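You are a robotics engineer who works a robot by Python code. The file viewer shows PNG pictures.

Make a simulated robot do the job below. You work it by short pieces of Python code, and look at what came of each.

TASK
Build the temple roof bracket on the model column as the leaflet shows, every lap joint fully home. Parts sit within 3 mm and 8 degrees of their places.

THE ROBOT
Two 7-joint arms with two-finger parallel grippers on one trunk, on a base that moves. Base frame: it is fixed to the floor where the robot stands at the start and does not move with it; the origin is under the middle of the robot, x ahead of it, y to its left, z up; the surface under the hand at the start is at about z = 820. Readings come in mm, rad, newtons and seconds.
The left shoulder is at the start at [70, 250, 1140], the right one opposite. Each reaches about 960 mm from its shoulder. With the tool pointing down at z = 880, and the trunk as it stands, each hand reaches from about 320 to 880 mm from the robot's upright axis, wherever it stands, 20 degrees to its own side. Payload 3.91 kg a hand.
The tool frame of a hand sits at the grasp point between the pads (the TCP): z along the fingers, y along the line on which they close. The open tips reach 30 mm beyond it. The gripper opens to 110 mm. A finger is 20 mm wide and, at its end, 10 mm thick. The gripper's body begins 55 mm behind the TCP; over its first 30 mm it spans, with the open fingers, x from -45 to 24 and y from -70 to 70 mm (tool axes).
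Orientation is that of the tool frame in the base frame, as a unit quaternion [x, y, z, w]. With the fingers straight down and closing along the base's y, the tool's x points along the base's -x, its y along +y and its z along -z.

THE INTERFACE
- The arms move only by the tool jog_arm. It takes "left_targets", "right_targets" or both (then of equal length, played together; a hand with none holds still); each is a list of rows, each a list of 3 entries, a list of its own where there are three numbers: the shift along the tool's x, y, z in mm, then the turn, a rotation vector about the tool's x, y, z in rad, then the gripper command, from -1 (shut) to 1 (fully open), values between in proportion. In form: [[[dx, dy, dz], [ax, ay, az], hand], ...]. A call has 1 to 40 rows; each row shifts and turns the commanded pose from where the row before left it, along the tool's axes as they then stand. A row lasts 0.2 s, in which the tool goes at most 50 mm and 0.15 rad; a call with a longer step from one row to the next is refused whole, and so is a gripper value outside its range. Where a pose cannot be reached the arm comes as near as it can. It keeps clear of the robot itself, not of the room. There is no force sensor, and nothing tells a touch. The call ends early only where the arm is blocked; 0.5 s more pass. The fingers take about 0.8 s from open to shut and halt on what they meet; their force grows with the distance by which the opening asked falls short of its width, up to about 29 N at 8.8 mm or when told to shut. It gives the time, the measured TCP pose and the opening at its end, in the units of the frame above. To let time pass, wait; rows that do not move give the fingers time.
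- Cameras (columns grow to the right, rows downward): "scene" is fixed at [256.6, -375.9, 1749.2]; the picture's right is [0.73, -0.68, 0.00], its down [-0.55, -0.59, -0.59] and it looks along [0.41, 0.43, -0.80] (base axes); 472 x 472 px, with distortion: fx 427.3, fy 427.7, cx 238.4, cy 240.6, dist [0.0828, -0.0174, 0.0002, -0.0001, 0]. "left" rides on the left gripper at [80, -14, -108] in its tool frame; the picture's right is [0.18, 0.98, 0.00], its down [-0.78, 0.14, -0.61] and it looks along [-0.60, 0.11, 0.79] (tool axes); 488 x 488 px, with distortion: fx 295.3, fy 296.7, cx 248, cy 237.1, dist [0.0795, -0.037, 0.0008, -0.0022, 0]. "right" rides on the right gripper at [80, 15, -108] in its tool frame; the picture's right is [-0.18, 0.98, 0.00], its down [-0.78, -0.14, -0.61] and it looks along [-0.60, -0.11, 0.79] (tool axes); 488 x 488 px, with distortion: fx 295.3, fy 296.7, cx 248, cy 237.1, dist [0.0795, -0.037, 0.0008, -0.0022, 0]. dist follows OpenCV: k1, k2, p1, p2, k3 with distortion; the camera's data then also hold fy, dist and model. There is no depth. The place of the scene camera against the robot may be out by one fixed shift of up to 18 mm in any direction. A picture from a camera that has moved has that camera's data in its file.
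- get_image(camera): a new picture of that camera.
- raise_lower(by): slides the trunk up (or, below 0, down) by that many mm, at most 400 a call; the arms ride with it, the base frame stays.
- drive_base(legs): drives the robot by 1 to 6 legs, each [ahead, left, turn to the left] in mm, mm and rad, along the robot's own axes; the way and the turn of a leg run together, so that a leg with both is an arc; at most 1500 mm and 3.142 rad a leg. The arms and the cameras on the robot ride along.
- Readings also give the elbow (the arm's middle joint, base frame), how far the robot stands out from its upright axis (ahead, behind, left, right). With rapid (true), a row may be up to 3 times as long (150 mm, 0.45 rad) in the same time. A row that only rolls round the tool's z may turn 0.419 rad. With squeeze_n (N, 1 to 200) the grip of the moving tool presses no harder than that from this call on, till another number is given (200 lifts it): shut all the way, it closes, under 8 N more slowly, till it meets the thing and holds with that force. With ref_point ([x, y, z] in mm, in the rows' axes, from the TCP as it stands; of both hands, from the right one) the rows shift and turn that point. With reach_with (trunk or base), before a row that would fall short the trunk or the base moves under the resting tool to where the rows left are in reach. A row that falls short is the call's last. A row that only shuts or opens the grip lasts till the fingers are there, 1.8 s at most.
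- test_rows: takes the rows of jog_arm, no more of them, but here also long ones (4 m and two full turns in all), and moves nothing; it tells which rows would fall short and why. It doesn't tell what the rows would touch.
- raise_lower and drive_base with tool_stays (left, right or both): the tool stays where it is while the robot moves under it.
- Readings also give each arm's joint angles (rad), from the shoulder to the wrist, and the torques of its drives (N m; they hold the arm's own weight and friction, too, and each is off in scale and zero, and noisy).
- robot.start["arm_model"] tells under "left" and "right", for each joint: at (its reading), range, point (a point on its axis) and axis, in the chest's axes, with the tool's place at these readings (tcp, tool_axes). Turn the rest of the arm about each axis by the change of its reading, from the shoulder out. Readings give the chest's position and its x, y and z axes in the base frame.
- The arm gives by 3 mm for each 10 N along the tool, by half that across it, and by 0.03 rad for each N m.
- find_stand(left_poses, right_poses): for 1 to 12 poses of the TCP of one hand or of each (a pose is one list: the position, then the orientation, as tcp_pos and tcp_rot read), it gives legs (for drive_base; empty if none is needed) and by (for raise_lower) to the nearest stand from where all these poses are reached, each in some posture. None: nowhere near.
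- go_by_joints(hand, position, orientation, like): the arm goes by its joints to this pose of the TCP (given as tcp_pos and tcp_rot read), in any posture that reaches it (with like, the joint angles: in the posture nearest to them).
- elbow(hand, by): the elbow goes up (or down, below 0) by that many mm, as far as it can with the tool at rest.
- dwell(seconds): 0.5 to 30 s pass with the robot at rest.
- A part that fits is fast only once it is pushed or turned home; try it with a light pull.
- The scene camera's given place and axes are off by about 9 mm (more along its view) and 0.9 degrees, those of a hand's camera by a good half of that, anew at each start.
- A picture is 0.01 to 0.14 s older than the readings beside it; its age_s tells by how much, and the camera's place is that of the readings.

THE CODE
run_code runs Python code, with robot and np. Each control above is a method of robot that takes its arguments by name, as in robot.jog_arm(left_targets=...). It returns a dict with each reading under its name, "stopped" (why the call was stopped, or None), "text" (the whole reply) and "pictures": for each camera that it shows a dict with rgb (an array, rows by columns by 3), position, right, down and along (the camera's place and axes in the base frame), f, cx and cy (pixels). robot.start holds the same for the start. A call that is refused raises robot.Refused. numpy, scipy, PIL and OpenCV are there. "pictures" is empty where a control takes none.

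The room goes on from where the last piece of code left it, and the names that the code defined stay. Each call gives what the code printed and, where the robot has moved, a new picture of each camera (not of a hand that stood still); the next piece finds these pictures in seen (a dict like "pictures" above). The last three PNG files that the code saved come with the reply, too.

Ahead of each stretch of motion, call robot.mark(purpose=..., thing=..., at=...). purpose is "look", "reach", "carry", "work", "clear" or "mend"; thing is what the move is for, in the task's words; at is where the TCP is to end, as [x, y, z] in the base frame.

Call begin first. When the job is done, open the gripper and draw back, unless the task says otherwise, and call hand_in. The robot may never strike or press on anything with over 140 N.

Request:
begin()

```text
The code runs in /workdir/runs/start0.
t: 0.0
left_tcp_pos: [440.8, 399.3, 1080.2]
left_tcp_rot: [0.0, 1.0, -0.001, 0.0]
left_gripper_width: 109.8
left_joint angles: [-0.248, 2.023, 0.386, 2.107, 2.0, -1.44, 0.653]
left_joint torques: [10.24, 17.83, 12.78, -3.82, -0.03, -0.11, 0.18]
left_elbow: [128.8, 605.7, 1310.5]
right_tcp_pos: [494.6, -81.7, 1107.0]
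right_tcp_rot: [0.0, 1.0, -0.001, -0.001]
right_gripper_width: 110.0
right_joint angles: [1.864, 0.543, -1.492, 1.908, -1.258, 1.7, -1.747]
right_joint torques: [22.29, -3.1, 7.51, -4.15, 0.13, 0.04, 0.02]
right_elbow: [404.6, -439.9, 1244.3]
trunk travel left (down, up): [-575.0, 365.0]
robot x, y, heading: [2.4, -0.5, 0.0]
stands out: [539.0, 290.0, 695.0, 507.0]
chest position: [2.9, 0.8, 1139.3]
chest axes: [[1.0, 0.0, -0.0032], [0.0, 1.0, -0.001], [0.0032, 0.001, 1.0]]
at 0 s; pictures: scene, right, left
```

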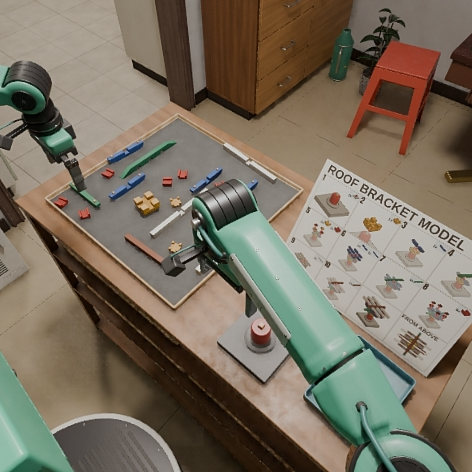

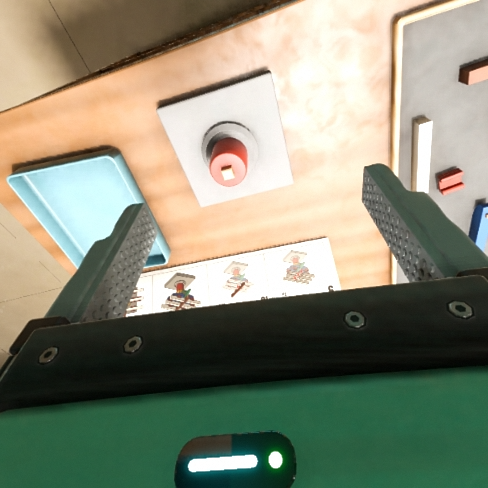

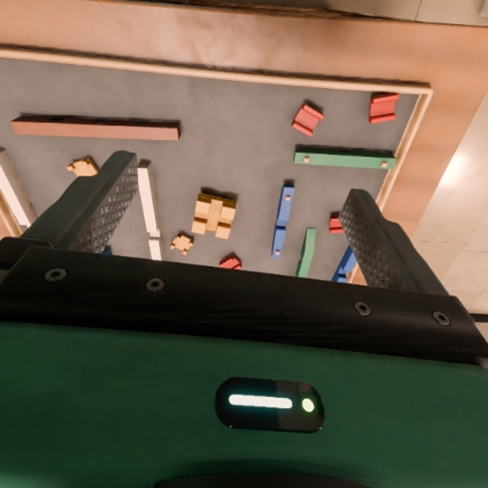

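```python
import cv2, os
from PIL import Image
print(robot.start.keys())
P=robot.start['pictures']
for k,v in P.items():
    print(k,{a:(b if a!='rgb' else b.shape) for a,b in v.items()})
print(robot.start['arm_model'])
def save(name,rgb,box=None,s=2):
    im=Image.fromarray(np.asarray(rgb,np.uint8))
    if box: im=im.crop(box)
    im=im.resize((int(im.width*s),int(im.height*s)),Image.LANCZOS)
    im.save(name)
save('a.png',P['scene']['rgb'],(280,150,472,390),5)
save('b.png',P['scene']['rgb'],(30,100,310,320),4)
save('c.png',P['left']['rgb'],(0,40,488,300),2.5)
```

```text
dict_keys(['stopped', 'text', 't', 'left_tcp_pos', 'left_tcp_rot', 'left_gripper_width', 'left_joint angles', 'left_joint torques', 'left_elbow', 'right_tcp_pos', 'right_tcp_rot', 'right_gripper_width', 'right_joint angles', 'right_joint torques', 'right_elbow', 'trunk travel left (down, up)', 'robot x, y, heading', 'stands out', 'chest position', 'chest axes', 'pictures', 'arm_model'])
scene {'position': array([ 256.6, -375.9, 1749.2]), 'right': array([ 0.7294, -0.6841,  0.    ]), 'down': array([-0.5504, -0.5869, -0.5938]), 'along': array([ 0.4062,  0.4331, -0.8046]), 'f': 427.3, 'cx': 238.4, 'cy': 240.6, 'fy': 427.7, 'dist': array([ 0.0828, -0.0174,  0.0002, -0.0001,  0.    ]), 'model': 'radial', 'age_s': 0.059, 'rgb': (472, 472, 3)}
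right {'position': array([ 415.1,  -67.2, 1214.7]), 'right': array([ 1.783e-01,  9.840e-01, -1.000e-04]), 'down': array([ 0.7766, -0.1406,  0.6142]), 'along': array([ 0.6043, -0.1096, -0.7893]), 'f': 295.3, 'cx': 248.0, 'cy': 237.1, 'fy': 296.7, 'dist': array([ 0.0795, -0.037 ,  0.0008, -0.0022,  0.    ]), 'model': 'radial', 'age_s': 0.049, 'rgb': (488, 488, 3)}
left {'position': array([ 359.7,  385.5, 1188.2]), 'right': array([-0.179 ,  0.9838,  0.    ]), 'down': array([0.7748, 0.141 , 0.6162]), 'along': array([ 0.6063,  0.1103, -0.7875]), 'f': 295.3, 'cx': 248.0, 'cy': 237.1, 'fy': 296.7, 'dist': array([ 0.0795, -0.037 ,  0.0008, -0.0022,  0.    ]), 'model': 'radial', 'age_s': 0.032, 'rgb': (488, 488, 3)}
{'left': {'at': [-0.24819, 2.02196, 0.38642, 2.10714, 2.00085, -1.43955, 0.65223], 'range': [[-1.15192, 2.96706], [-0.40143, 2.56563], [-2.56563, 2.56563], [0.03491, 2.51327], [-2.86234, 2.86234], [-2.00713, 2.00713], [-3.00197, 3.00197]], 'point': [[66.3, 173.2, 0.7], [66.3, 248.8, 0.8], [79.0, 356.8, 51.7], [128.2, 605.3, 172.5], [233.5, 548.0, 165.8], [432.1, 396.8, 133.8], [432.4, 396.8, 78.8]], 'axis': [[0.0, -1.0, -0.001], [0.9701, 0.0003, -0.2426], [-0.1058, -0.8995, -0.424], [0.1634, 0.4049, -0.8997], [-0.7891, 0.6009, 0.1271], [-0.6063, -0.7952, -0.0045], [-0.0057, -0.0013, 1.0]], 'slides': [False, False, False, False, False, False, False], 'tcp': [433.2, 397.0, -56.2], 'tool_axes': [[-1.0, -0.0008, -0.0057], [-0.0008, 1.0, 0.0013], [0.0057, 0.0013, -1.0]]}, 'right': {'at': [1.86314, 0.54315, -1.49243, 1.9073, -1.25873, 1.7003, -1.74655], 'range': [[-1.15192, 2.96706], [-0.40143, 2.56563], [-2.56563, 2.56563], [0.03491, 2.51327], [-2.86234, 2.86234], [-2.00713, 2.00713], [-3.00197, 3.00197]], 'point': [[66.3, -175.6, 0.4], [66.3, -251.2, 0.3], [164.6, -313.2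, 30.1], [403.3, -441.0, 104.3], [442.4, -329.5, 126.0], [486.0, -83.9, 159.0], [486.3, -83.9, 104.0]], 'axis': [[0.0, -1.0, -0.001], [0.2913, 0.001, -0.9566], [0.8189, -0.5171, 0.2488], [-0.3291, -0.068, 0.9418], [0.1733, 0.9761, 0.131], [-0.9845, 0.1755, -0.0054], [0.0057, 0.001, -1.0]], 'slides': [False, False, False, False, False, False, False], 'tcp': [487.1, -83.7, -31.0], 'tool_axes': [[-1.0, 0.0006, -0.0057], [0.0006, 1.0, 0.001], [0.0057, 0.001, -1.0]]}}
at 0 s; pictures: a.png, b.png, c.png
```

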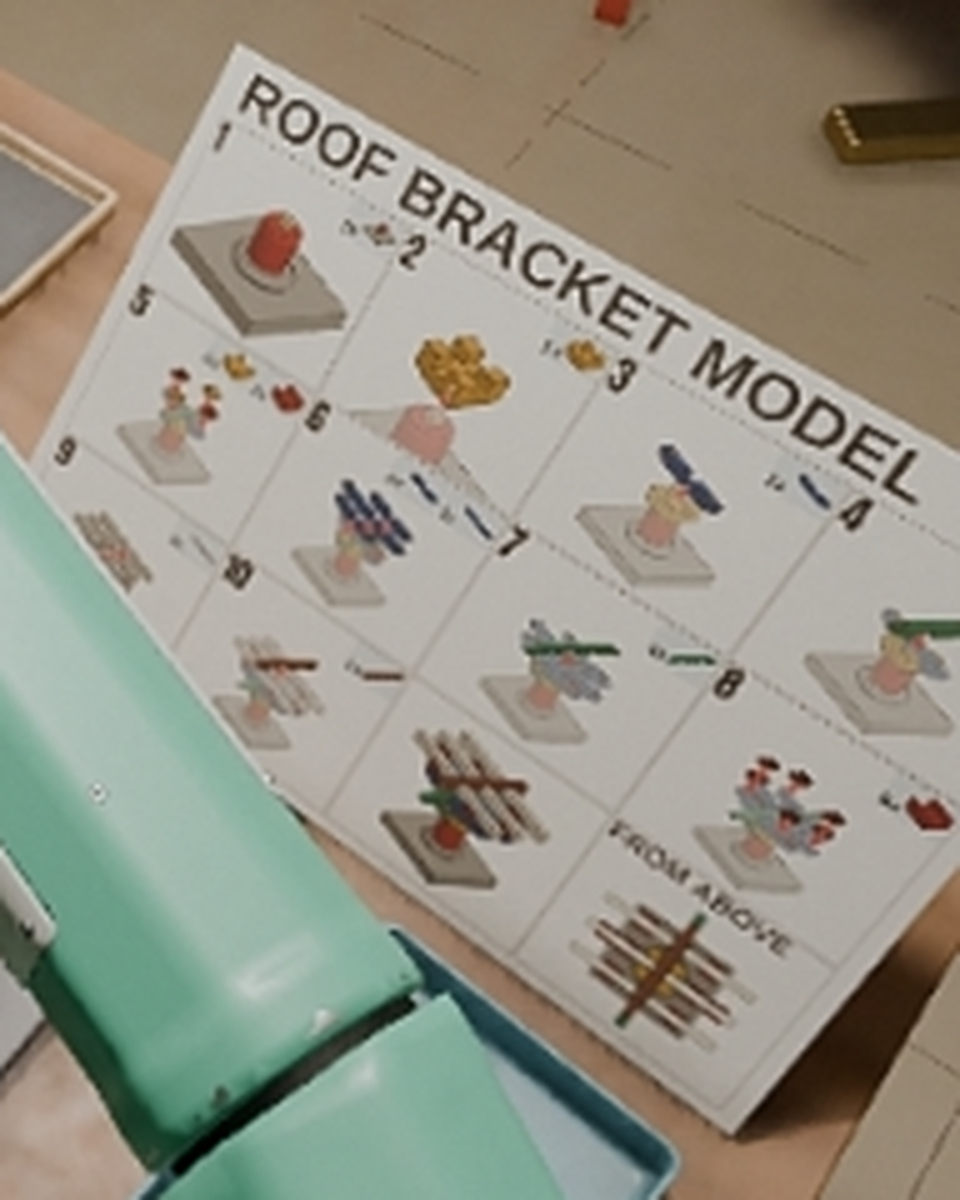

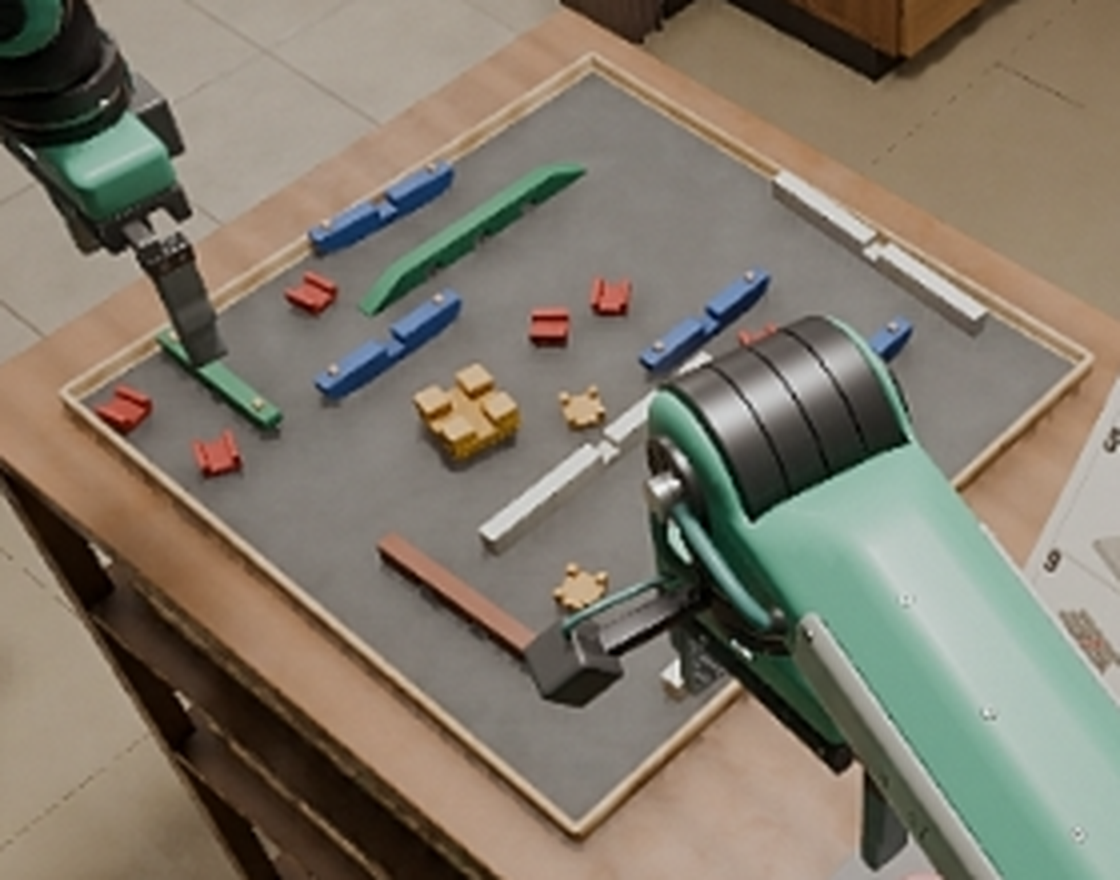

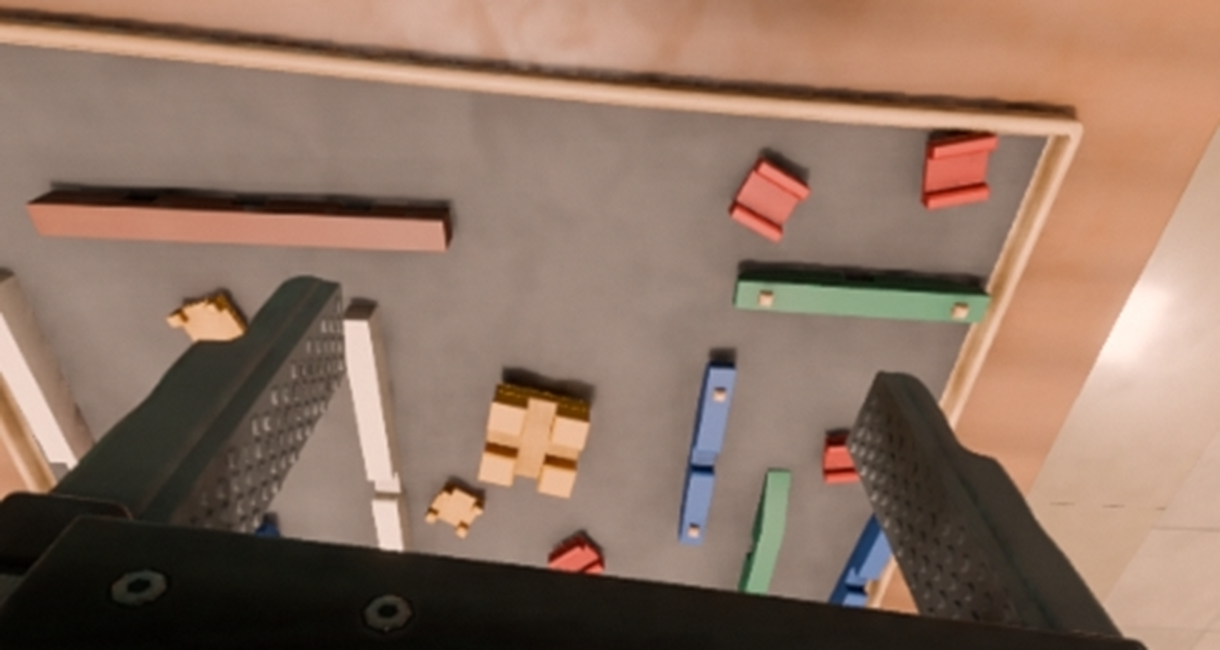

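```python
from scipy.spatial.transform import Rotation as Rot, Slerp
from PIL import ImageDraw
np.set_printoptions(precision=2,suppress=True,linewidth=160)
def K(c): return np.array([[c['f'],0,c['cx']],[0,c['fy'],c['cy']],[0,0,1.]])
def CR(c):
    M=np.array([c['right'],c['down'],c['along']],float).T
    u,s,vt=np.linalg.svd(M); return u@vt
def ray(c,uv):
    uv=np.array(uv,float).reshape(-1,1,2)
    n=cv2.undistortPoints(uv,K(c),np.array(c['dist'],float)).reshape(-1,2)
    d=np.c_[n,np.ones(len(n))]@CR(c).T
    return d/np.linalg.norm(d,axis=1)[:,None]
def onz(c,uv,z):
    d=ray(c,uv); p=np.array(c['position'],float)
    r=p+d*((z-p[2])/d[:,2])[:,None]
    return r[0] if np.ndim(uv)==1 else r
def proj(c,X):
    X0=np.array(X,float); X=X0.reshape(-1,3)
    Y=(X-np.array(c['position'],float))@CR(c)
    uv,_=cv2.projectPoints(Y.reshape(-1,1,3),np.zeros(3),np.zeros(3),K(c),np.array(c['dist'],float))
    uv=uv.reshape(-1,2)
    return uv[0] if X0.ndim==1 else uv
def tri(obs):
    A=np.zeros((3,3));b=np.zeros(3)
    for c,uv in obs:
        d=ray(c,uv)[0];M=np.eye(3)-np.outer(d,d);A+=M;b+=M@np.array(c['position'],float)
    X=np.linalg.solve(A,b)
    return X,[np.round(proj(c,X)-uv,1) for c,uv in obs]
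S0,L0,R0=P['scene'],P['left'],P['right']
print('tray corners',onz(S0,[(46,199),(177.5,114),(302.5,189),(174,308)],830))
print('tray L',onz(L0,[(432,91)],830),'tray R',onz(R0,[(394,19)],830))
print(tri([(S0,(46,199)),(L0,(432,91))]))
print(tri([(S0,(174,308)),(R0,(394,19))]))
print('col',tri([(S0,(261,326)),(R0,(227.5,173))]))
print('leaflet bot',onz(S0,[(427,377)],820),onz(R0,[(328,237)],820))
print('big block',tri([(S0,(146.5,202)),(L0,(214,215))]))
save('a.png',R0['rgb'],(100,50,360,320),4)
save('b.png',S0['rgb'],(200,290,320,400),8)
```

```text
tray corners [[423.5  598.12 830.  ]
 [934.28 647.91 830.  ]
 [985.67 127.33 830.  ]
 [471.94  78.35 830.  ]]
tray L [[401.86 596.95 830.  ]] tray R [[458.36  77.75 830.  ]]
(array([411.59, 591.49, 837.22]), [array([-3.7,  1.7]), array([-6.6, 10.4])])
(array([454.02,  50.01, 894.5 ]), [array([-2. , -0.3]), array([-4.6,  5.1])])
col (array([ 563.89, -117.7 ,  896.99]), [array([-0.5,  0.9]), array([0.7, 1.8])])
leaflet bot [[ 772.43 -418.51  820.  ]] [[741.11  10.81 820.  ]]
big block (array([609.19, 382.5 , 839.75]), [array([-1.4,  3.2]), array([0.9, 6.8])])
at 0 s; pictures: a.png, b.png
```

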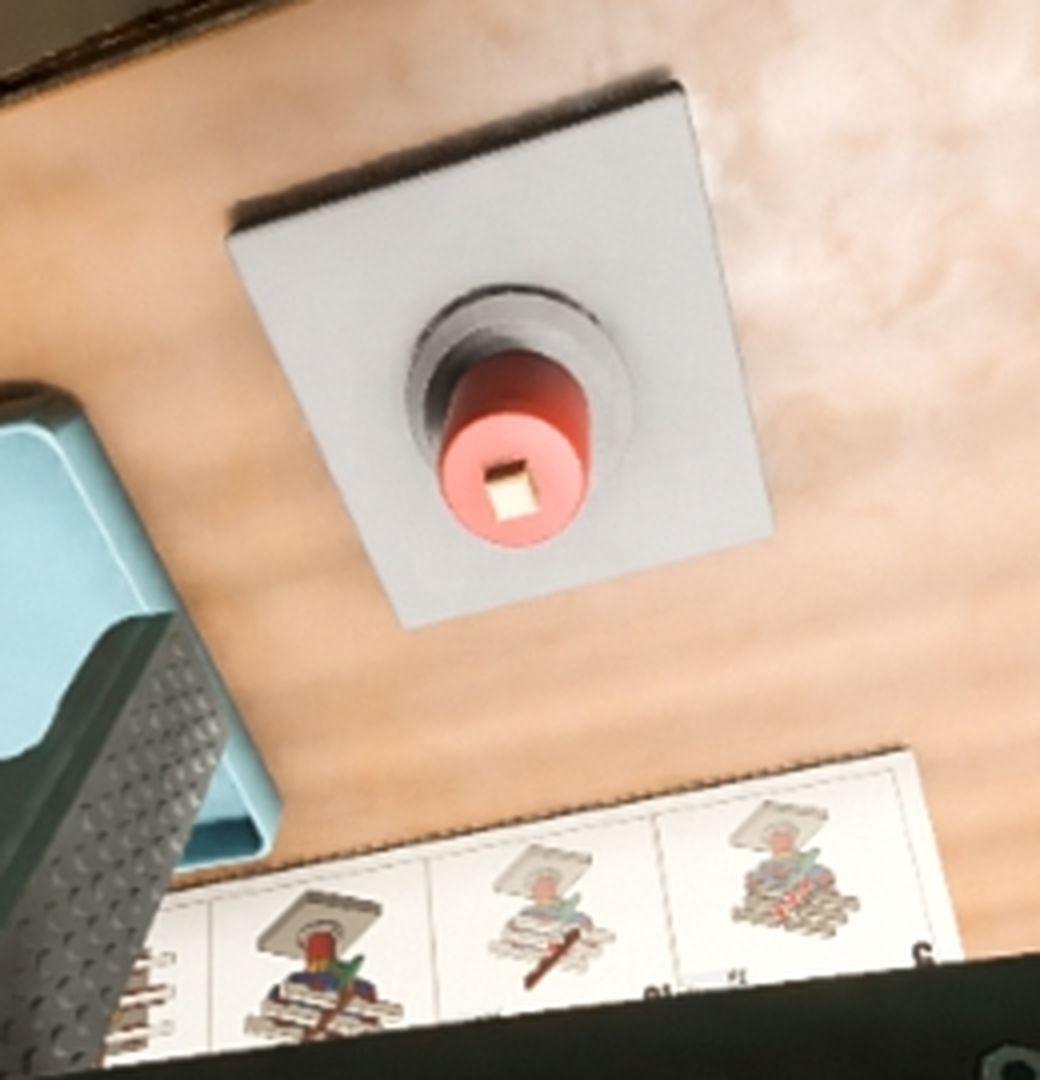

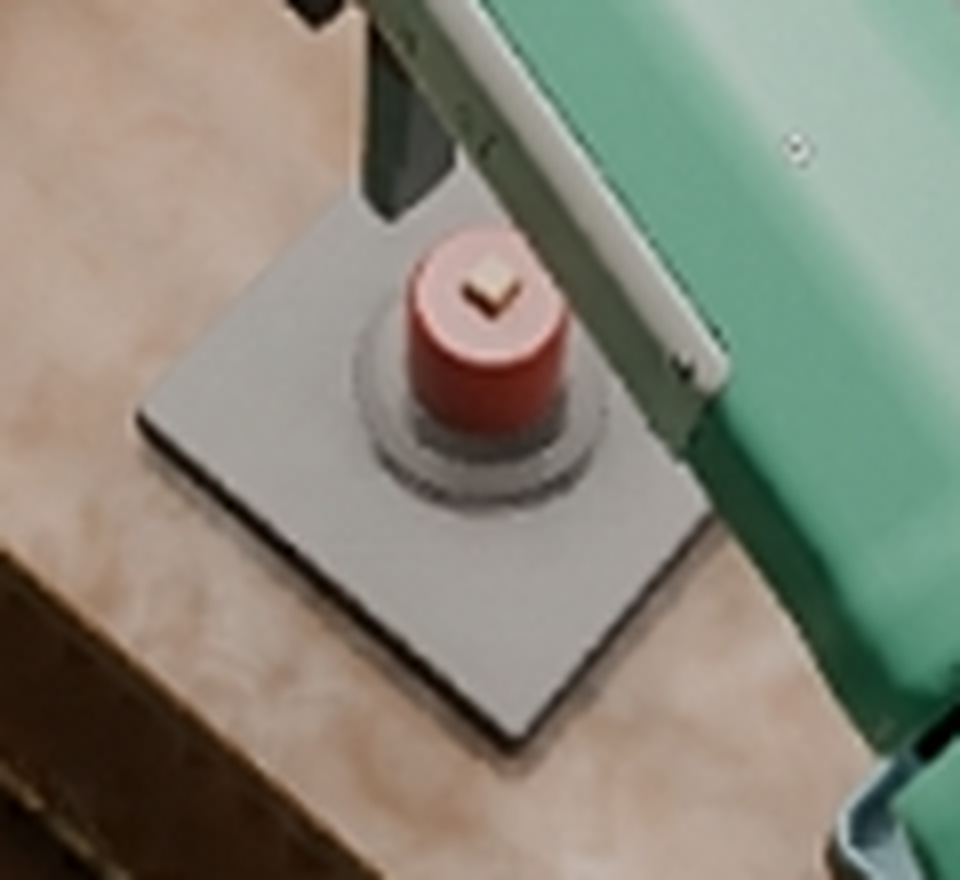

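```python
BL=np.array([741.,11,820]);BR=np.array([765.,-420,820])
e=(BR-BL)/np.linalg.norm(BR-BL)
d=ray(S0,(327,159))[0];p=S0['position']
t=((BL-p)@e)/(d@e);TL=p+t*d;print('TL',TL,np.linalg.norm(TL-BL),np.degrees(np.arcsin((TL-BL)[2]/np.linalg.norm(TL-BL))))
print('plate R',onz(R0,[(157,109),(271,72),(293,183),(201,207)],830))
print('plate S',onz(S0,[(217,342),(264,383),(290,353)],830))
print('blue tray',onz(R0,[(7,178),(118,150),(170,256)],845))
CMD={h:[np.array(robot.start[h+'_tcp_pos'],float),Rot.from_quat(robot.start[h+'_tcp_rot']),1.0] for h in('left','right')}
LAST=robot.start
def Rdown(yaw,tilt=0):
    # yaw (deg) about base z from the start attitude; tilt (deg) swings the fingers toward tool -x
    return Rot.from_euler('z',yaw,degrees=True)*Rot.from_quat([0,1,0,0])*Rot.from_euler('y',-tilt,degrees=True)
def path_rows(h,wps,v=40.,w=0.12,blend=25.,vend=None):
    p0,r0,g0=CMD[h]
    ps=[p0]+[np.array(x[0],float) for x in wps]; rs=[r0];gs=[g0]
    for x in wps:
        rs.append(x[1] if len(x)>1 and x[1] is not None else rs[-1]); gs.append(x[2] if len(x)>2 and x[2] is not None else gs[-1])
    T=[0.]
    for i in range(1,len(ps)):
        vi=wps[i-1][3] if len(wps[i-1])>3 else v
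        T.append(T[-1]+max(np.linalg.norm(ps[i]-ps[i-1])/vi,(rs[i-1].inv()*rs[i]).magnitude()/w,0.3))
    T=np.array(T);tt=T[-1];ps=np.array(ps)
    sl=Slerp(T,Rot.concatenate(rs))
    win=min(1.6,tt)   # moving mean: rounds the corners, eases in and out
    n=int(np.ceil(tt+win));out=[]
    for k in range(1,n+1):
        tk=k*(tt+win)/n
        ts=np.clip(np.linspace(tk-win,tk,15),0,tt)
        pp=np.array([np.interp(ts,T,ps[:,j]).mean() for j in range(3)])
        out.append((pp,sl(min(ts.mean(),tt)),float(np.interp(ts.mean(),T,gs))))
    out[-1]=(ps[-1],rs[-1],gs[-1])
    rows=[];pp,rp=p0,r0
    for q,r,g in out:
        rows.append([list(map(float,rp.inv().apply(q-pp))),list(map(float,(rp.inv()*r).as_rotvec())),float(np.clip(g,-1,1))]);pp,rp=q,r
    return rows,out
LOG=[]
def meas(h,r=None):
    r=r or LAST
    return np.array(r[h+'_tcp_pos'],float),Rot.from_quat(r[h+'_tcp_rot'])
def report(h):
    p,r=meas(h)
    print(h,'t',LAST['t'],'pos',p,'err',p-CMD[h][0],'roterr(deg)',np.degrees((r*CMD[h][1].inv()).as_rotvec()),'w',LAST[h+'_gripper_width'],'stopped',LAST['stopped'])
def go(h,wps,v=40.,w=0.12,**kw):
    global LAST
    rows,out=path_rows(h,wps,v,w)
    for i in range(0,len(rows),40):
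        LAST=robot.jog_arm(**{h+'_targets':rows[i:i+40]},**kw)
        CMD[h]=list(out[min(i+39,len(out)-1)])
        if LAST['stopped']:
            print('STOPPED',LAST['text']);break
    report(h);return LAST
def test(h,wps,v=40.,w=0.12):
    rows,out=path_rows(h,wps,v,w)
    r=robot.test_rows(**{h+'_targets':rows[:40]});print(len(rows),r['text']);return r
CAMT={'left':np.array([80,-14,-108.]),'right':np.array([80,15,-108.])}
def nomcam(h,p,r):
    c0=P[h];p0,r0=meas(h,robot.start)
    D=r*r0.inv()
    c=dict(c0);c['position']=p+D.apply(c0['position']-p0)
    for k in('right','down','along'):c[k]=D.apply(c0[k])
    return c
u=(TL-BL)
for pos,R in [([660,-205,1090],Rdown(8,15)),([680,-205,1040],Rdown(8,15)),([660,-205,1050],Rdown(8,20))]:
    c=nomcam('right',np.array(pos,float),R)
    nrm=np.cross(e,u);nrm/=np.linalg.norm(nrm)
    print(c['position'],(c['position']-BL)@nrm,(np.array(pos)+R.apply([0,0,30])-BL)@nrm);print(proj(c,[BL,BR,BL+u,BR+u]))
```

```text
TL [ 905.4    20.15 1069.83] 299.21334657773554 56.61281882097136
plate R [[ 496.28 -194.36  830.  ]
 [ 481.46  -52.48  830.  ]
 [ 624.44  -39.21  830.  ]
 [ 639.9  -180.8   830.  ]]
plate S [[ 490.13  -56.03  830.  ]
 [ 502.77 -193.17  830.  ]
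 [ 591.9  -186.36  830.  ]]
blue tray [[ 543.59 -415.22  845.  ]
 [ 531.37 -255.93  845.  ]
 [ 713.98 -252.68  845.  ]]
[ 554.19 -205.45 1173.27] 360.1895605780957 203.72814157437008
[[419.55  85.06]
 [ 68.27 123.8 ]
 [453.42 341.22]
 [ 80.57 369.95]]
[ 574.19 -205.45 1123.27] 316.00127365869537 159.53985465496982
[[446.76  89.22]
 [ 44.41 133.16]
 [488.74 387.05]
 [ 55.96 417.98]]
[ 547.4  -206.4  1123.82] 338.6818024275737 180.07269617743657
[[436.47  80.36]
 [ 46.67 124.97]
 [460.28 356.38]
 [ 75.73 388.33]]
at 0 s; pictures: none, as the robot has not moved
```

```python
for pos,R in [([700,-205,1040],Rdown(8,35)),([720,-205,1030],Rdown(8,35)),([715,-205,1000],Rdown(8,45)),([725,-205,1010],Rdown(8,42))]:
    c=nomcam('right',np.array(pos,float),R)
    print(c['position'],(c['position']-BL)@nrm,(np.array(pos)+R.apply([0,0,30])-BL)@nrm);print(proj(c,[BL,BR,BL+u,BR+u]).ravel())
test('right',[([720,-205,1030],Rdown(8,35))])
```

```text
[ 572.25 -208.53 1082.39] 295.26824342320464 137.432727243159
[486.55 -38.98 -36.57  32.5  459.5  297.46  67.94 341.3 ]
[ 592.25 -208.53 1072.39] 273.0917143145671 115.25619813452151
[508.68 -58.46 -60.69  18.98 476.35 305.54  55.67 352.3 ]
[ 581.87 -209.29 1019.7 ] 252.78087422264906 101.43248651019978
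[ 541.2   -77.13 -108.63   17.59  464.96  297.46   65.46  348.26]
[ 593.07 -209.12 1036.6 ] 252.7375160957322 98.95160169498506
[ 538.88  -85.37 -105.44    5.56  474.57  299.38   57.25  350.45]
9 every row is in reach
at 0 s; pictures: scene
```

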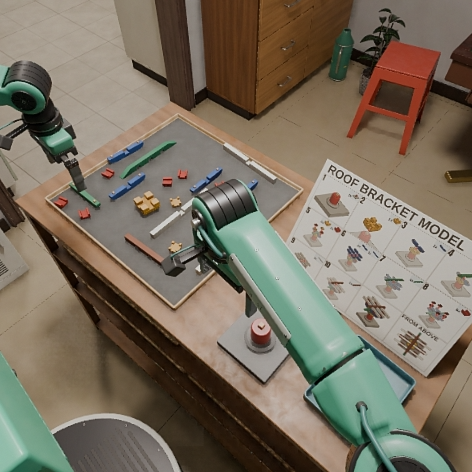

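```python
tgt=[700,-205,1035];R=Rdown(10,27)
c=nomcam('right',np.array(tgt,float),R);print(proj(c,[BL,BR,BL+u,BR+u]).ravel())
robot.mark(purpose='look',thing='leaflet',at=tgt)
go('right',[(tgt,R)])
PICS=[]
def snap(h,n=1):
    r=robot.get_image(camera=h);c=r['pictures'][h]
    if n>1:
        a=[c['rgb'].astype(float)]+[robot.get_image(camera=h)['pictures'][h]['rgb'].astype(float) for i in range(n-1)]
        c['rgb']=np.clip(np.mean(a,0)+.5,0,255).astype(np.uint8)
    c['h']=h
    if h!='scene':
        rr=r if h+'_tcp_pos' in r else LAST
        c['tcp']=np.array(rr[h+'_tcp_pos'],float);c['rot']=Rot.from_quat(rr[h+'_tcp_rot']);c['w']=rr[h+'_gripper_width']
    c['id']=len(PICS);PICS.append(c);return c
c=snap('right')
save('a.png',c['rgb'][::-1,::-1],(0,150,488,488),3)
print(robot.get_image(camera='right')['text'])
```

```text
[467.29  20.44 -14.87  64.1  463.4  335.89  48.2  375.11]
right t 2.7 pos [ 698.3 -204.5 1033.7] err [-1.7  0.5 -1.3] roterr(deg) [-0.14  0.06 -0.12] w 110.0 stopped None
taken
at 3 s; pictures: scene, right, a.png
```

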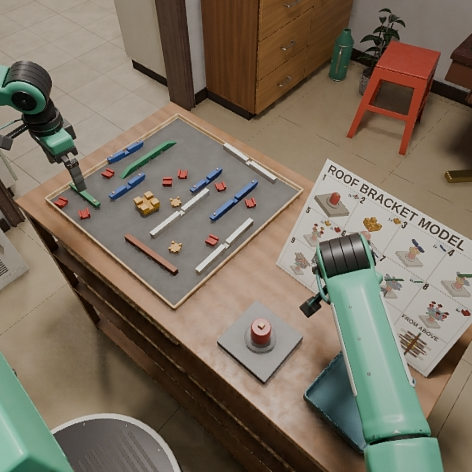

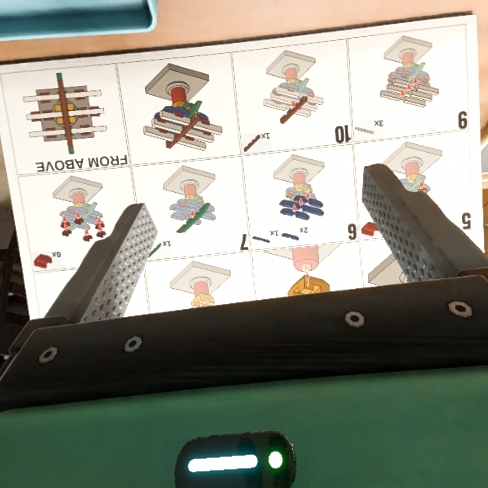

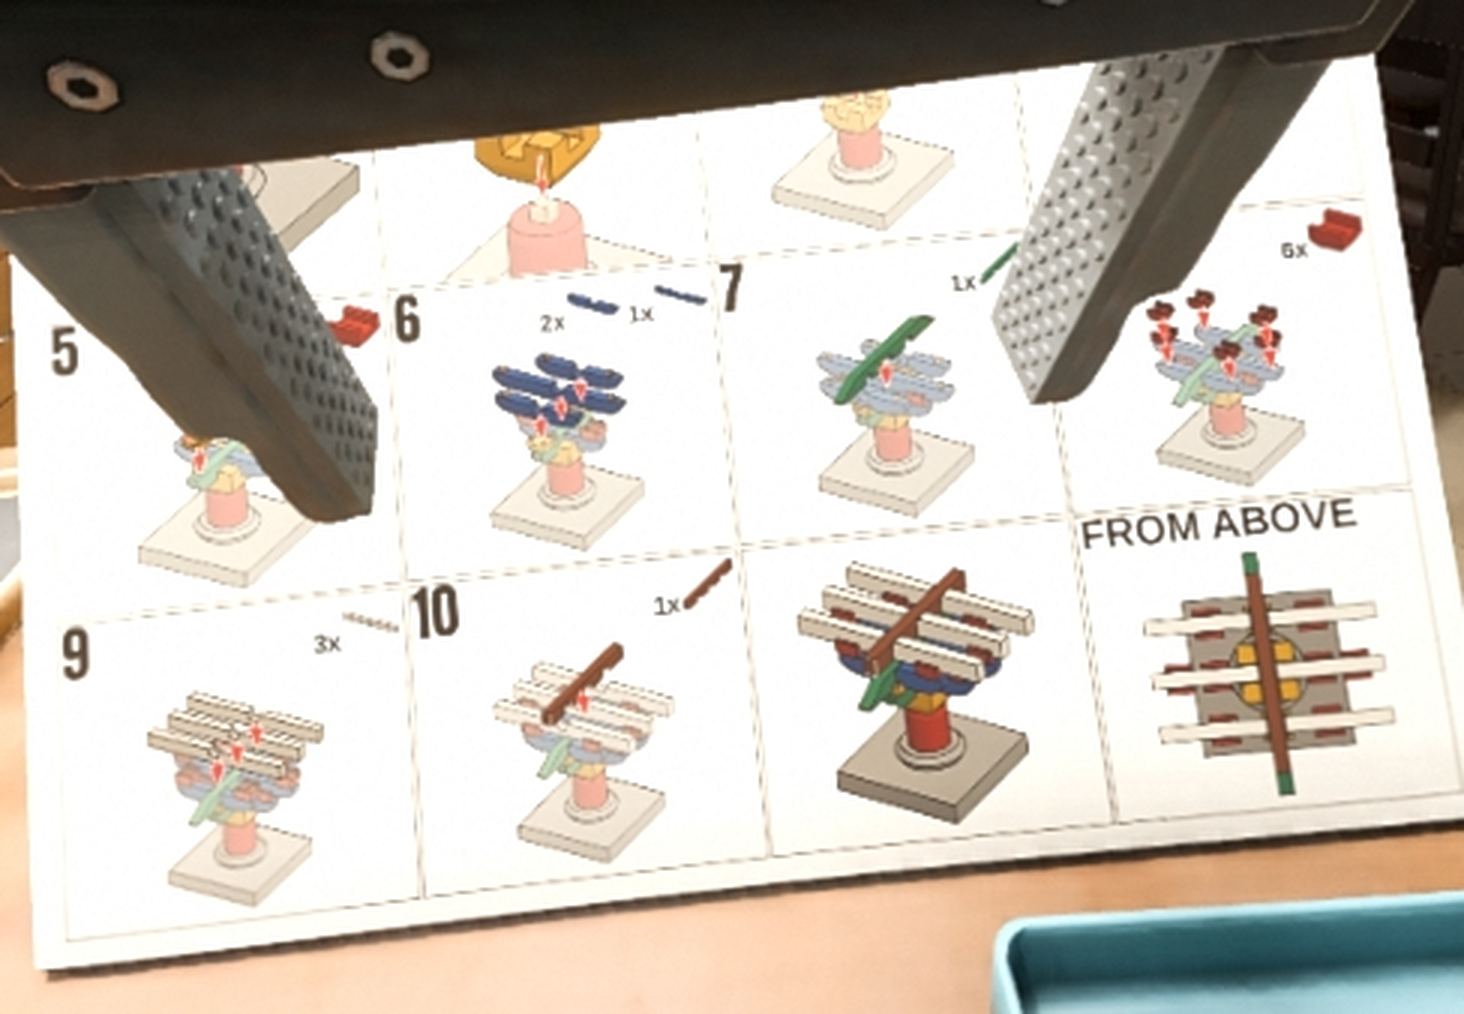

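```python
S1=snap('scene',8);R1=snap('right',8)
save('a.png',S1['rgb'],(40,105,310,315),5)
im=R1['rgb'][::-1,::-1]
save('b.png',im,(250,300,488,440),6)
save('c.png',im,(130,225,488,345),4.5)
```

```text
at 3 s; pictures: a.png, b.png, c.png
```

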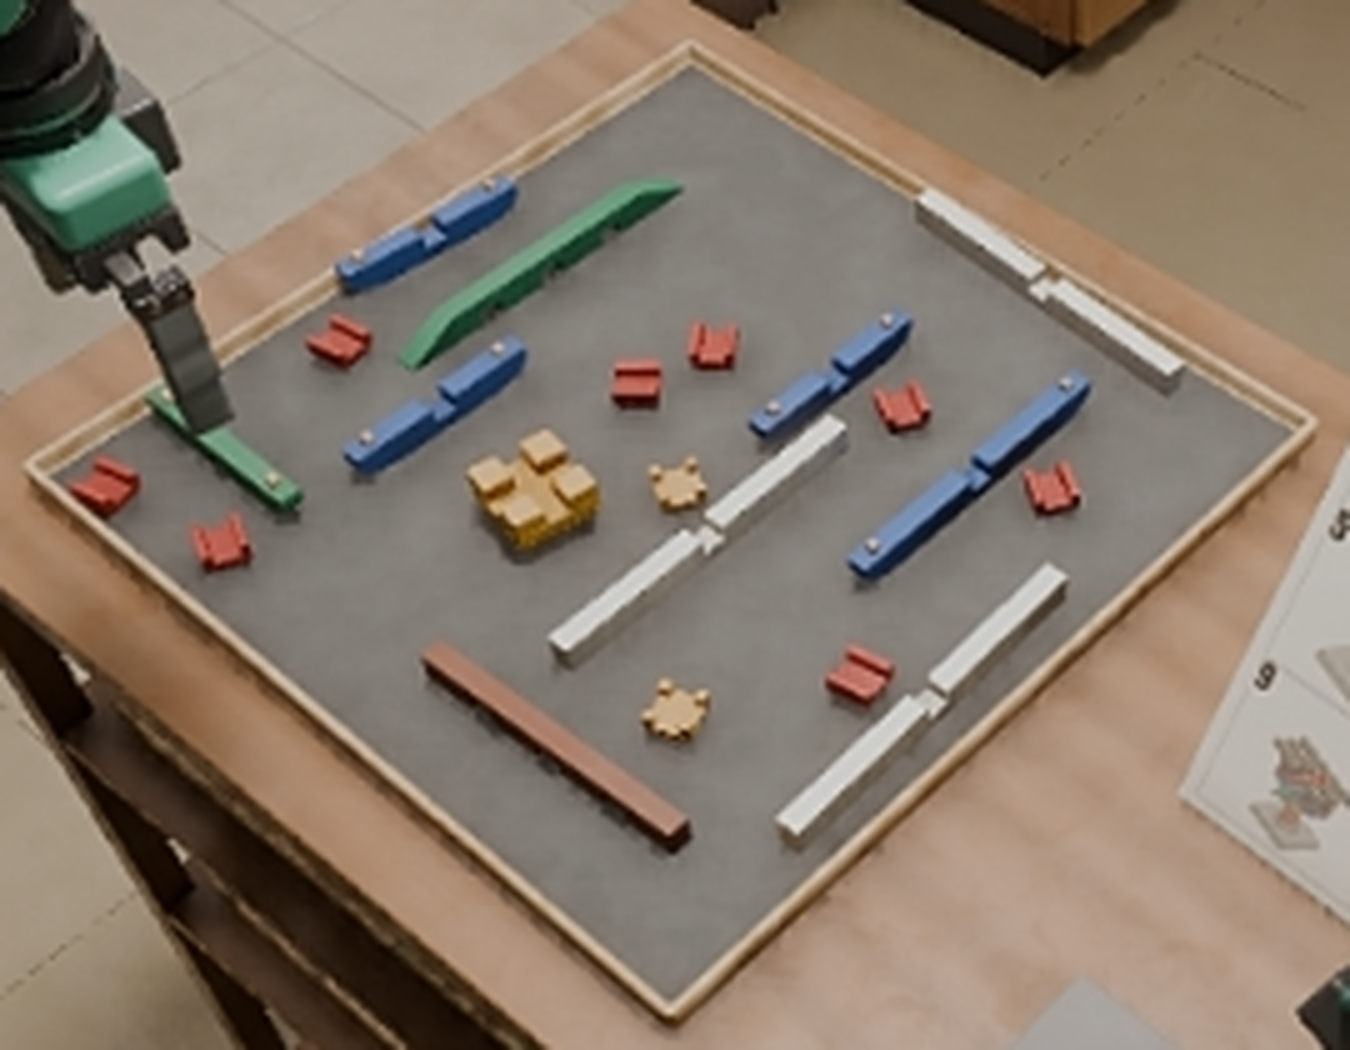

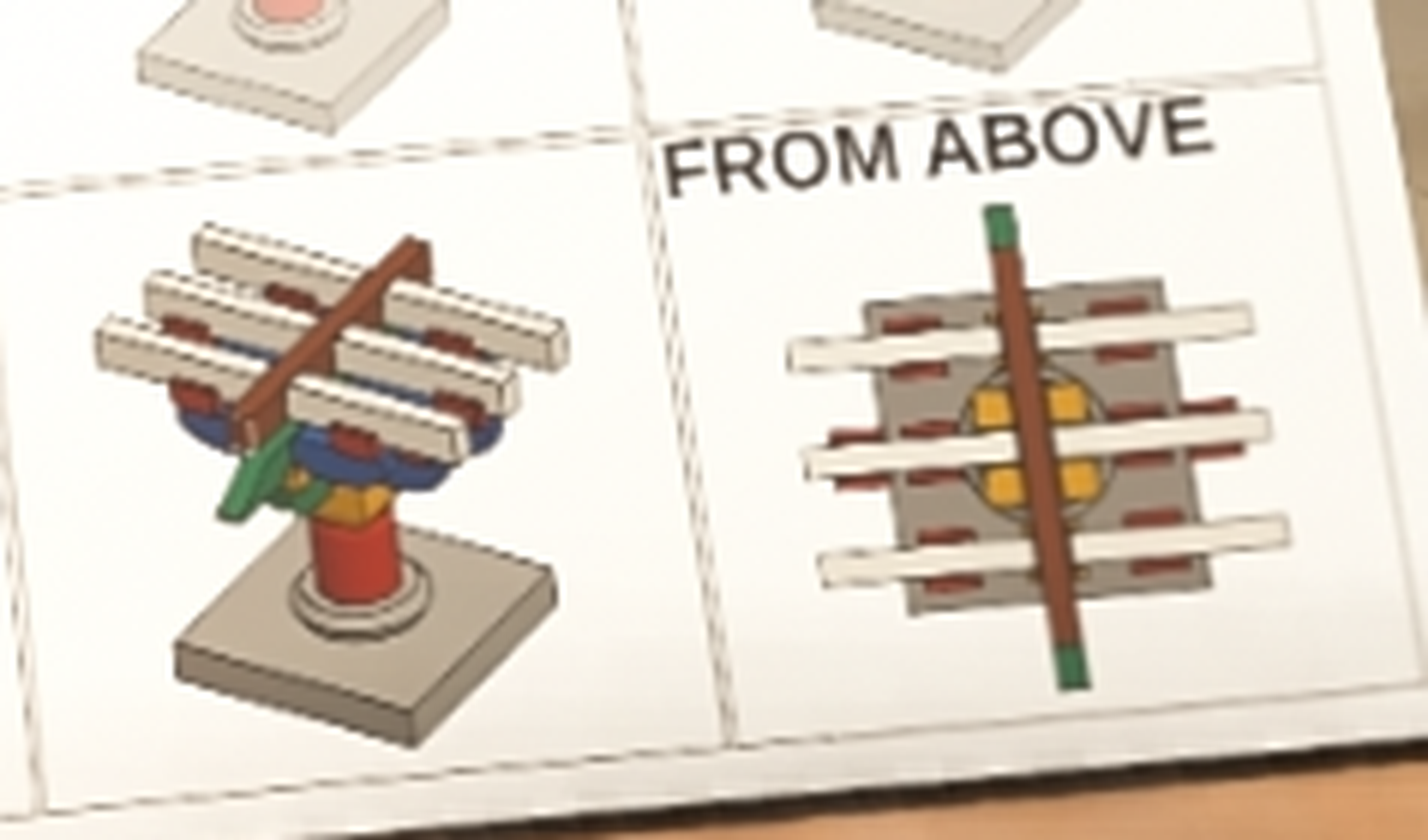

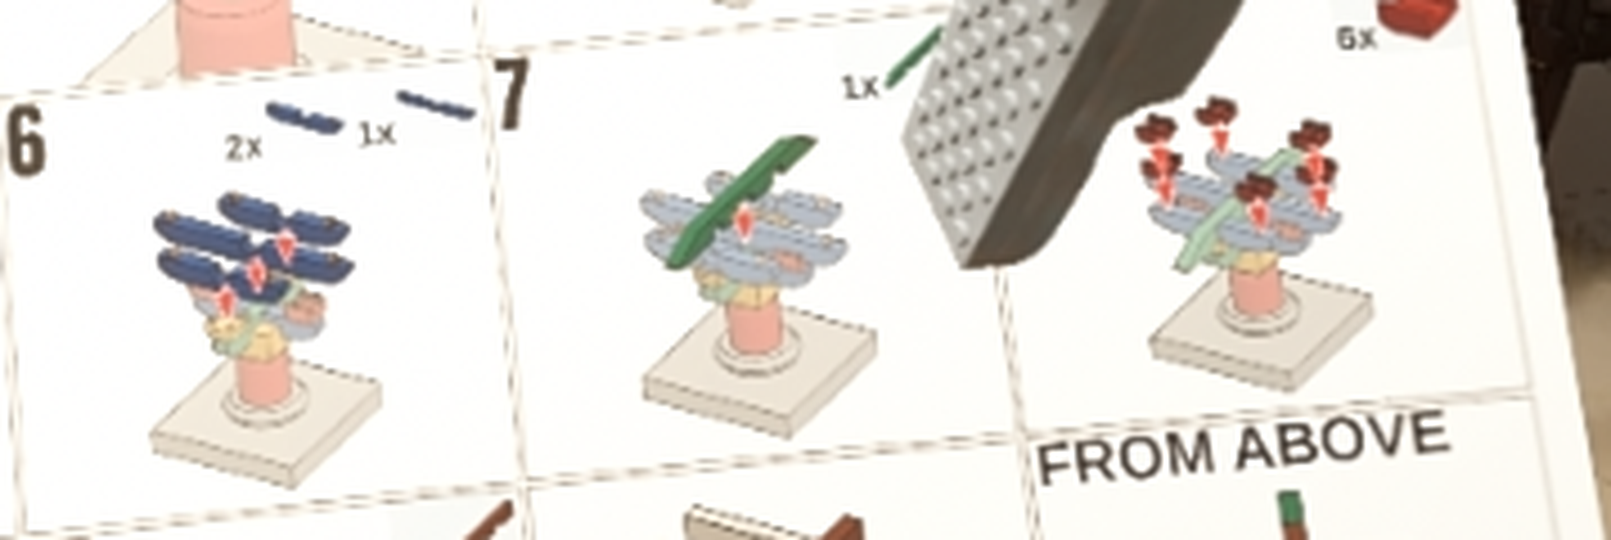

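```python
L1=snap('left',8)
def overlay(c,lines=(),pts=(),box=None,s=4,name='a.png',gamma=1.,grid=False,rgb=None):
    a=c['rgb'] if rgb is None else rgb
    if gamma!=1: a=(255*(a/255.)**gamma).astype(np.uint8)
    H,W=a.shape[:2]
    box=tuple(int(round(b)) for b in (box or (0,0,W,H)))
    im=Image.fromarray(a).crop(box);im=im.resize((int(im.width*s),int(im.height*s)),Image.BICUBIC)
    d=ImageDraw.Draw(im)
    f=lambda uv:((uv[0]+.5-box[0])*s-.5,(uv[1]+.5-box[1])*s-.5)
    if grid:
        st=grid if grid>1 else 10
        for x in range(-(-box[0]//st)*st,box[2],st):
            X=f((x,0))[0];d.line([(X,0),(X,8)],fill='yellow');d.text((X+2,8),str(x),fill='yellow')
            for y in range(-(-box[1]//st)*st,box[3],st):
                Y=f((x,y))[1];d.point([(X,Y),(X+1,Y),(X-1,Y),(X,Y+1),(X,Y-1)],fill='cyan')
        for y in range(-(-box[1]//st)*st,box[3],st):
            Y=f((0,y))[1];d.line([(0,Y),(8,Y)],fill='yellow');d.text((10,Y-5),str(y),fill='yellow')
    for l in lines:
        col='lime'
        if isinstance(l,tuple): l,col=l
        d.line([f(x) for x in l],fill=col,width=1)
    for q in pts:
        x,y=f(q);d.ellipse([x-2,y-2,x+2,y+2],outline='magenta')
    if name: im.save(name)
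    return im
def fingers(c):
    out=[]
    for sg in(-1,1):
        y=sg*c['w']/2
        X=np.array([[10,y,-20],[10,y,30],[-10,y,30],[-10,y,-20]]);out.append(proj(c,c['tcp']+c['rot'].apply(X)))
        X=np.array([[10,y,30],[10,y+sg*10,30],[10,y+sg*10,10]]);out.append(proj(c,c['tcp']+c['rot'].apply(X)))
    return out
overlay(L1,fingers(L1),box=(20,130,460,310),s=3.4,name='a.png',gamma=.6,grid=20)
overlay(R1,fingers(R1),box=(40,140,488,330),s=3.4,name='b.png',gamma=.8,grid=20)
for c in (L0,L1,R0,R1):
    h='left' if c is L0 or c is L1 else 'right'
    p,r=(c['tcp'],c['rot']) if 'tcp' in c else meas(h,robot.start)
    print(r.inv().apply(c['position']-p),np.round(r.inv().as_matrix()@CR(c),4).T.ravel().tolist())
print(robot.get_image(camera='left').keys())
```

```text
[  81.1   -14.02 -107.97] [0.179, 0.9838, -0.002, -0.7748, 0.1398, -0.6165, -0.6063, 0.1119, 0.7873]
[  81.    -13.92 -108.07] [0.179, 0.9839, -0.0015, -0.7755, 0.1401, -0.6156, -0.6055, 0.1114, 0.788]
[  79.72   14.28 -107.57] [-0.1783, 0.984, -0.0022, -0.7753, -0.1419, -0.6154, -0.6059, -0.108, 0.7882]
[  78.36   13.8  -108.68] [-0.1786, 0.9839, -0.0002, -0.7754, -0.1409, -0.6155, -0.6057, -0.1098, 0.7881]
dict_keys(['stopped', 'text', 'taken', 'pictures'])
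at 3 s; pictures: a.png, b.png
```

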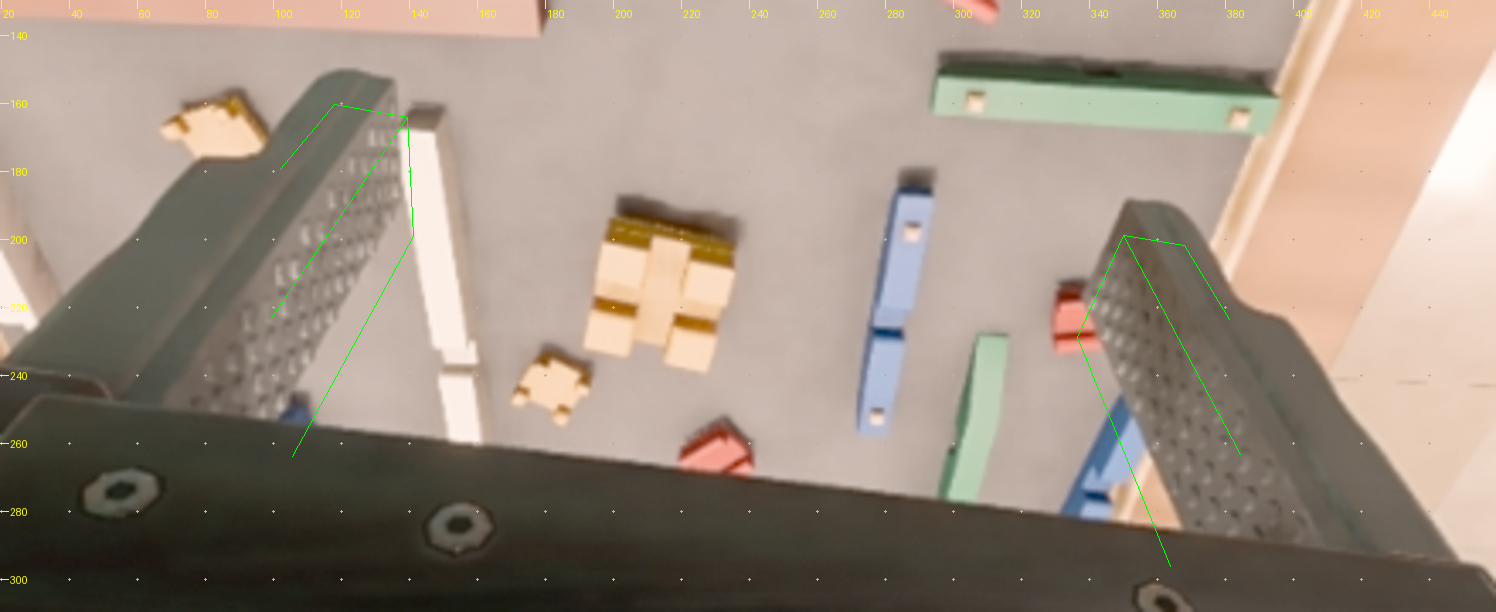

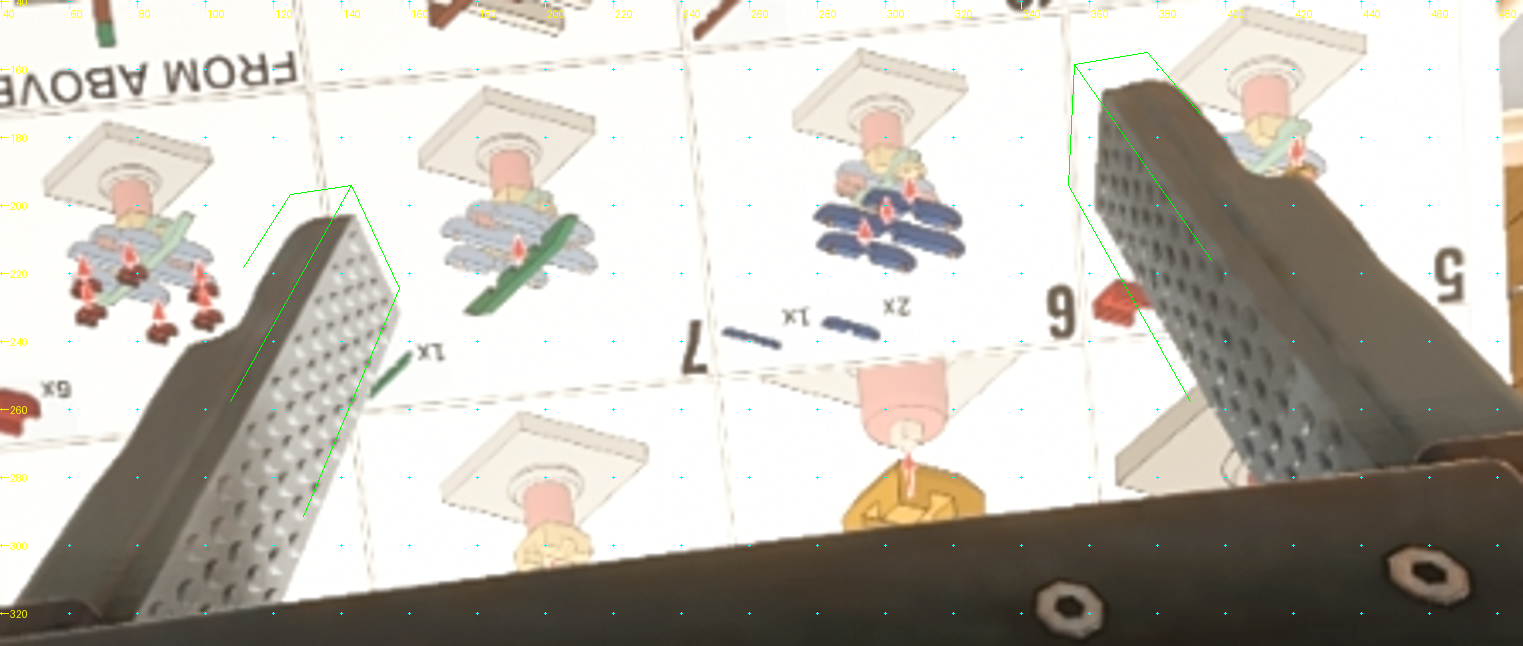

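```python
for c in (R1,PICS[0],seen['right']):
    print(c['position'],c['right'],c['along'],c['age_s'])
print(nomcam('right',*CMD['right'][:2])['position'])
print(LAST['text'])
r=robot.test_rows(left_targets=[[[0,0,0],[0,0,0],1]]);print(r.keys(),r['text'])
print(np.round(L0['position'],3),np.round(L1['position'],3))
```

```text
[ 578.6 -211.2 1095.1] [-0.01  1.    0.08] [ 0.9   0.04 -0.43] 0.047
[ 578.6 -211.2 1095.1] [-0.01  1.    0.08] [ 0.9   0.04 -0.43] 0.047
[ 578.6 -211.2 1095.1] [-0.01  1.    0.08] [ 0.9   0.04 -0.43] 0.047
[ 579.48 -211.75 1094.66]
t: 2.7
left_tcp_pos: [440.7, 398.9, 1080.1]
left_tcp_rot: [0.0, 1.0, -0.001, 0.0]
left_gripper_width: 109.8
left_joint angles: [-0.25, 2.019, 0.384, 2.108, 1.998, -1.438, 0.653]
left_joint torques: [10.24, 18.9, 12.65, -3.66, -0.06, -0.12, 0.16]
left_elbow: [132.5, 606.4, 1312.5]
right_tcp_pos: [698.3, -204.5, 1033.7]
right_tcp_rot: [-0.084, 0.969, 0.019, 0.232]
right_gripper_width: 110.0
right_joint angles: [1.684, 0.742, -1.564, 1.679, -1.813, 1.307, -2.342]
right_joint torques: [24.99, -3.04, 8.51, -2.06, -0.11, -0.23, 0.07]
right_elbow: [373.5, -506.5, 1179.8]
right joints allow a turn about the tool's z of: [5.411, -0.698]
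trunk travel left (down, up): [-575.0, 365.0]
robot x, y, heading: [2.4, -0.5, 0.0]
stands out: [731.0, 290.0, 694.0, 578.0]
chest position: [3.1, 1.0, 1140.8]
chest axes: [[1.0, 0.0, -0.0034], [0.0, 1.0, -0.0006], [0.0034, 0.0006, 1.0]]
dict_keys(['stopped', 'text', 'every row is in reach', 'pictures']) every row is in reach
[ 359.7  385.5 1188.2] [ 359.7  385.2 1188.2]
at 3 s; pictures: scene
```

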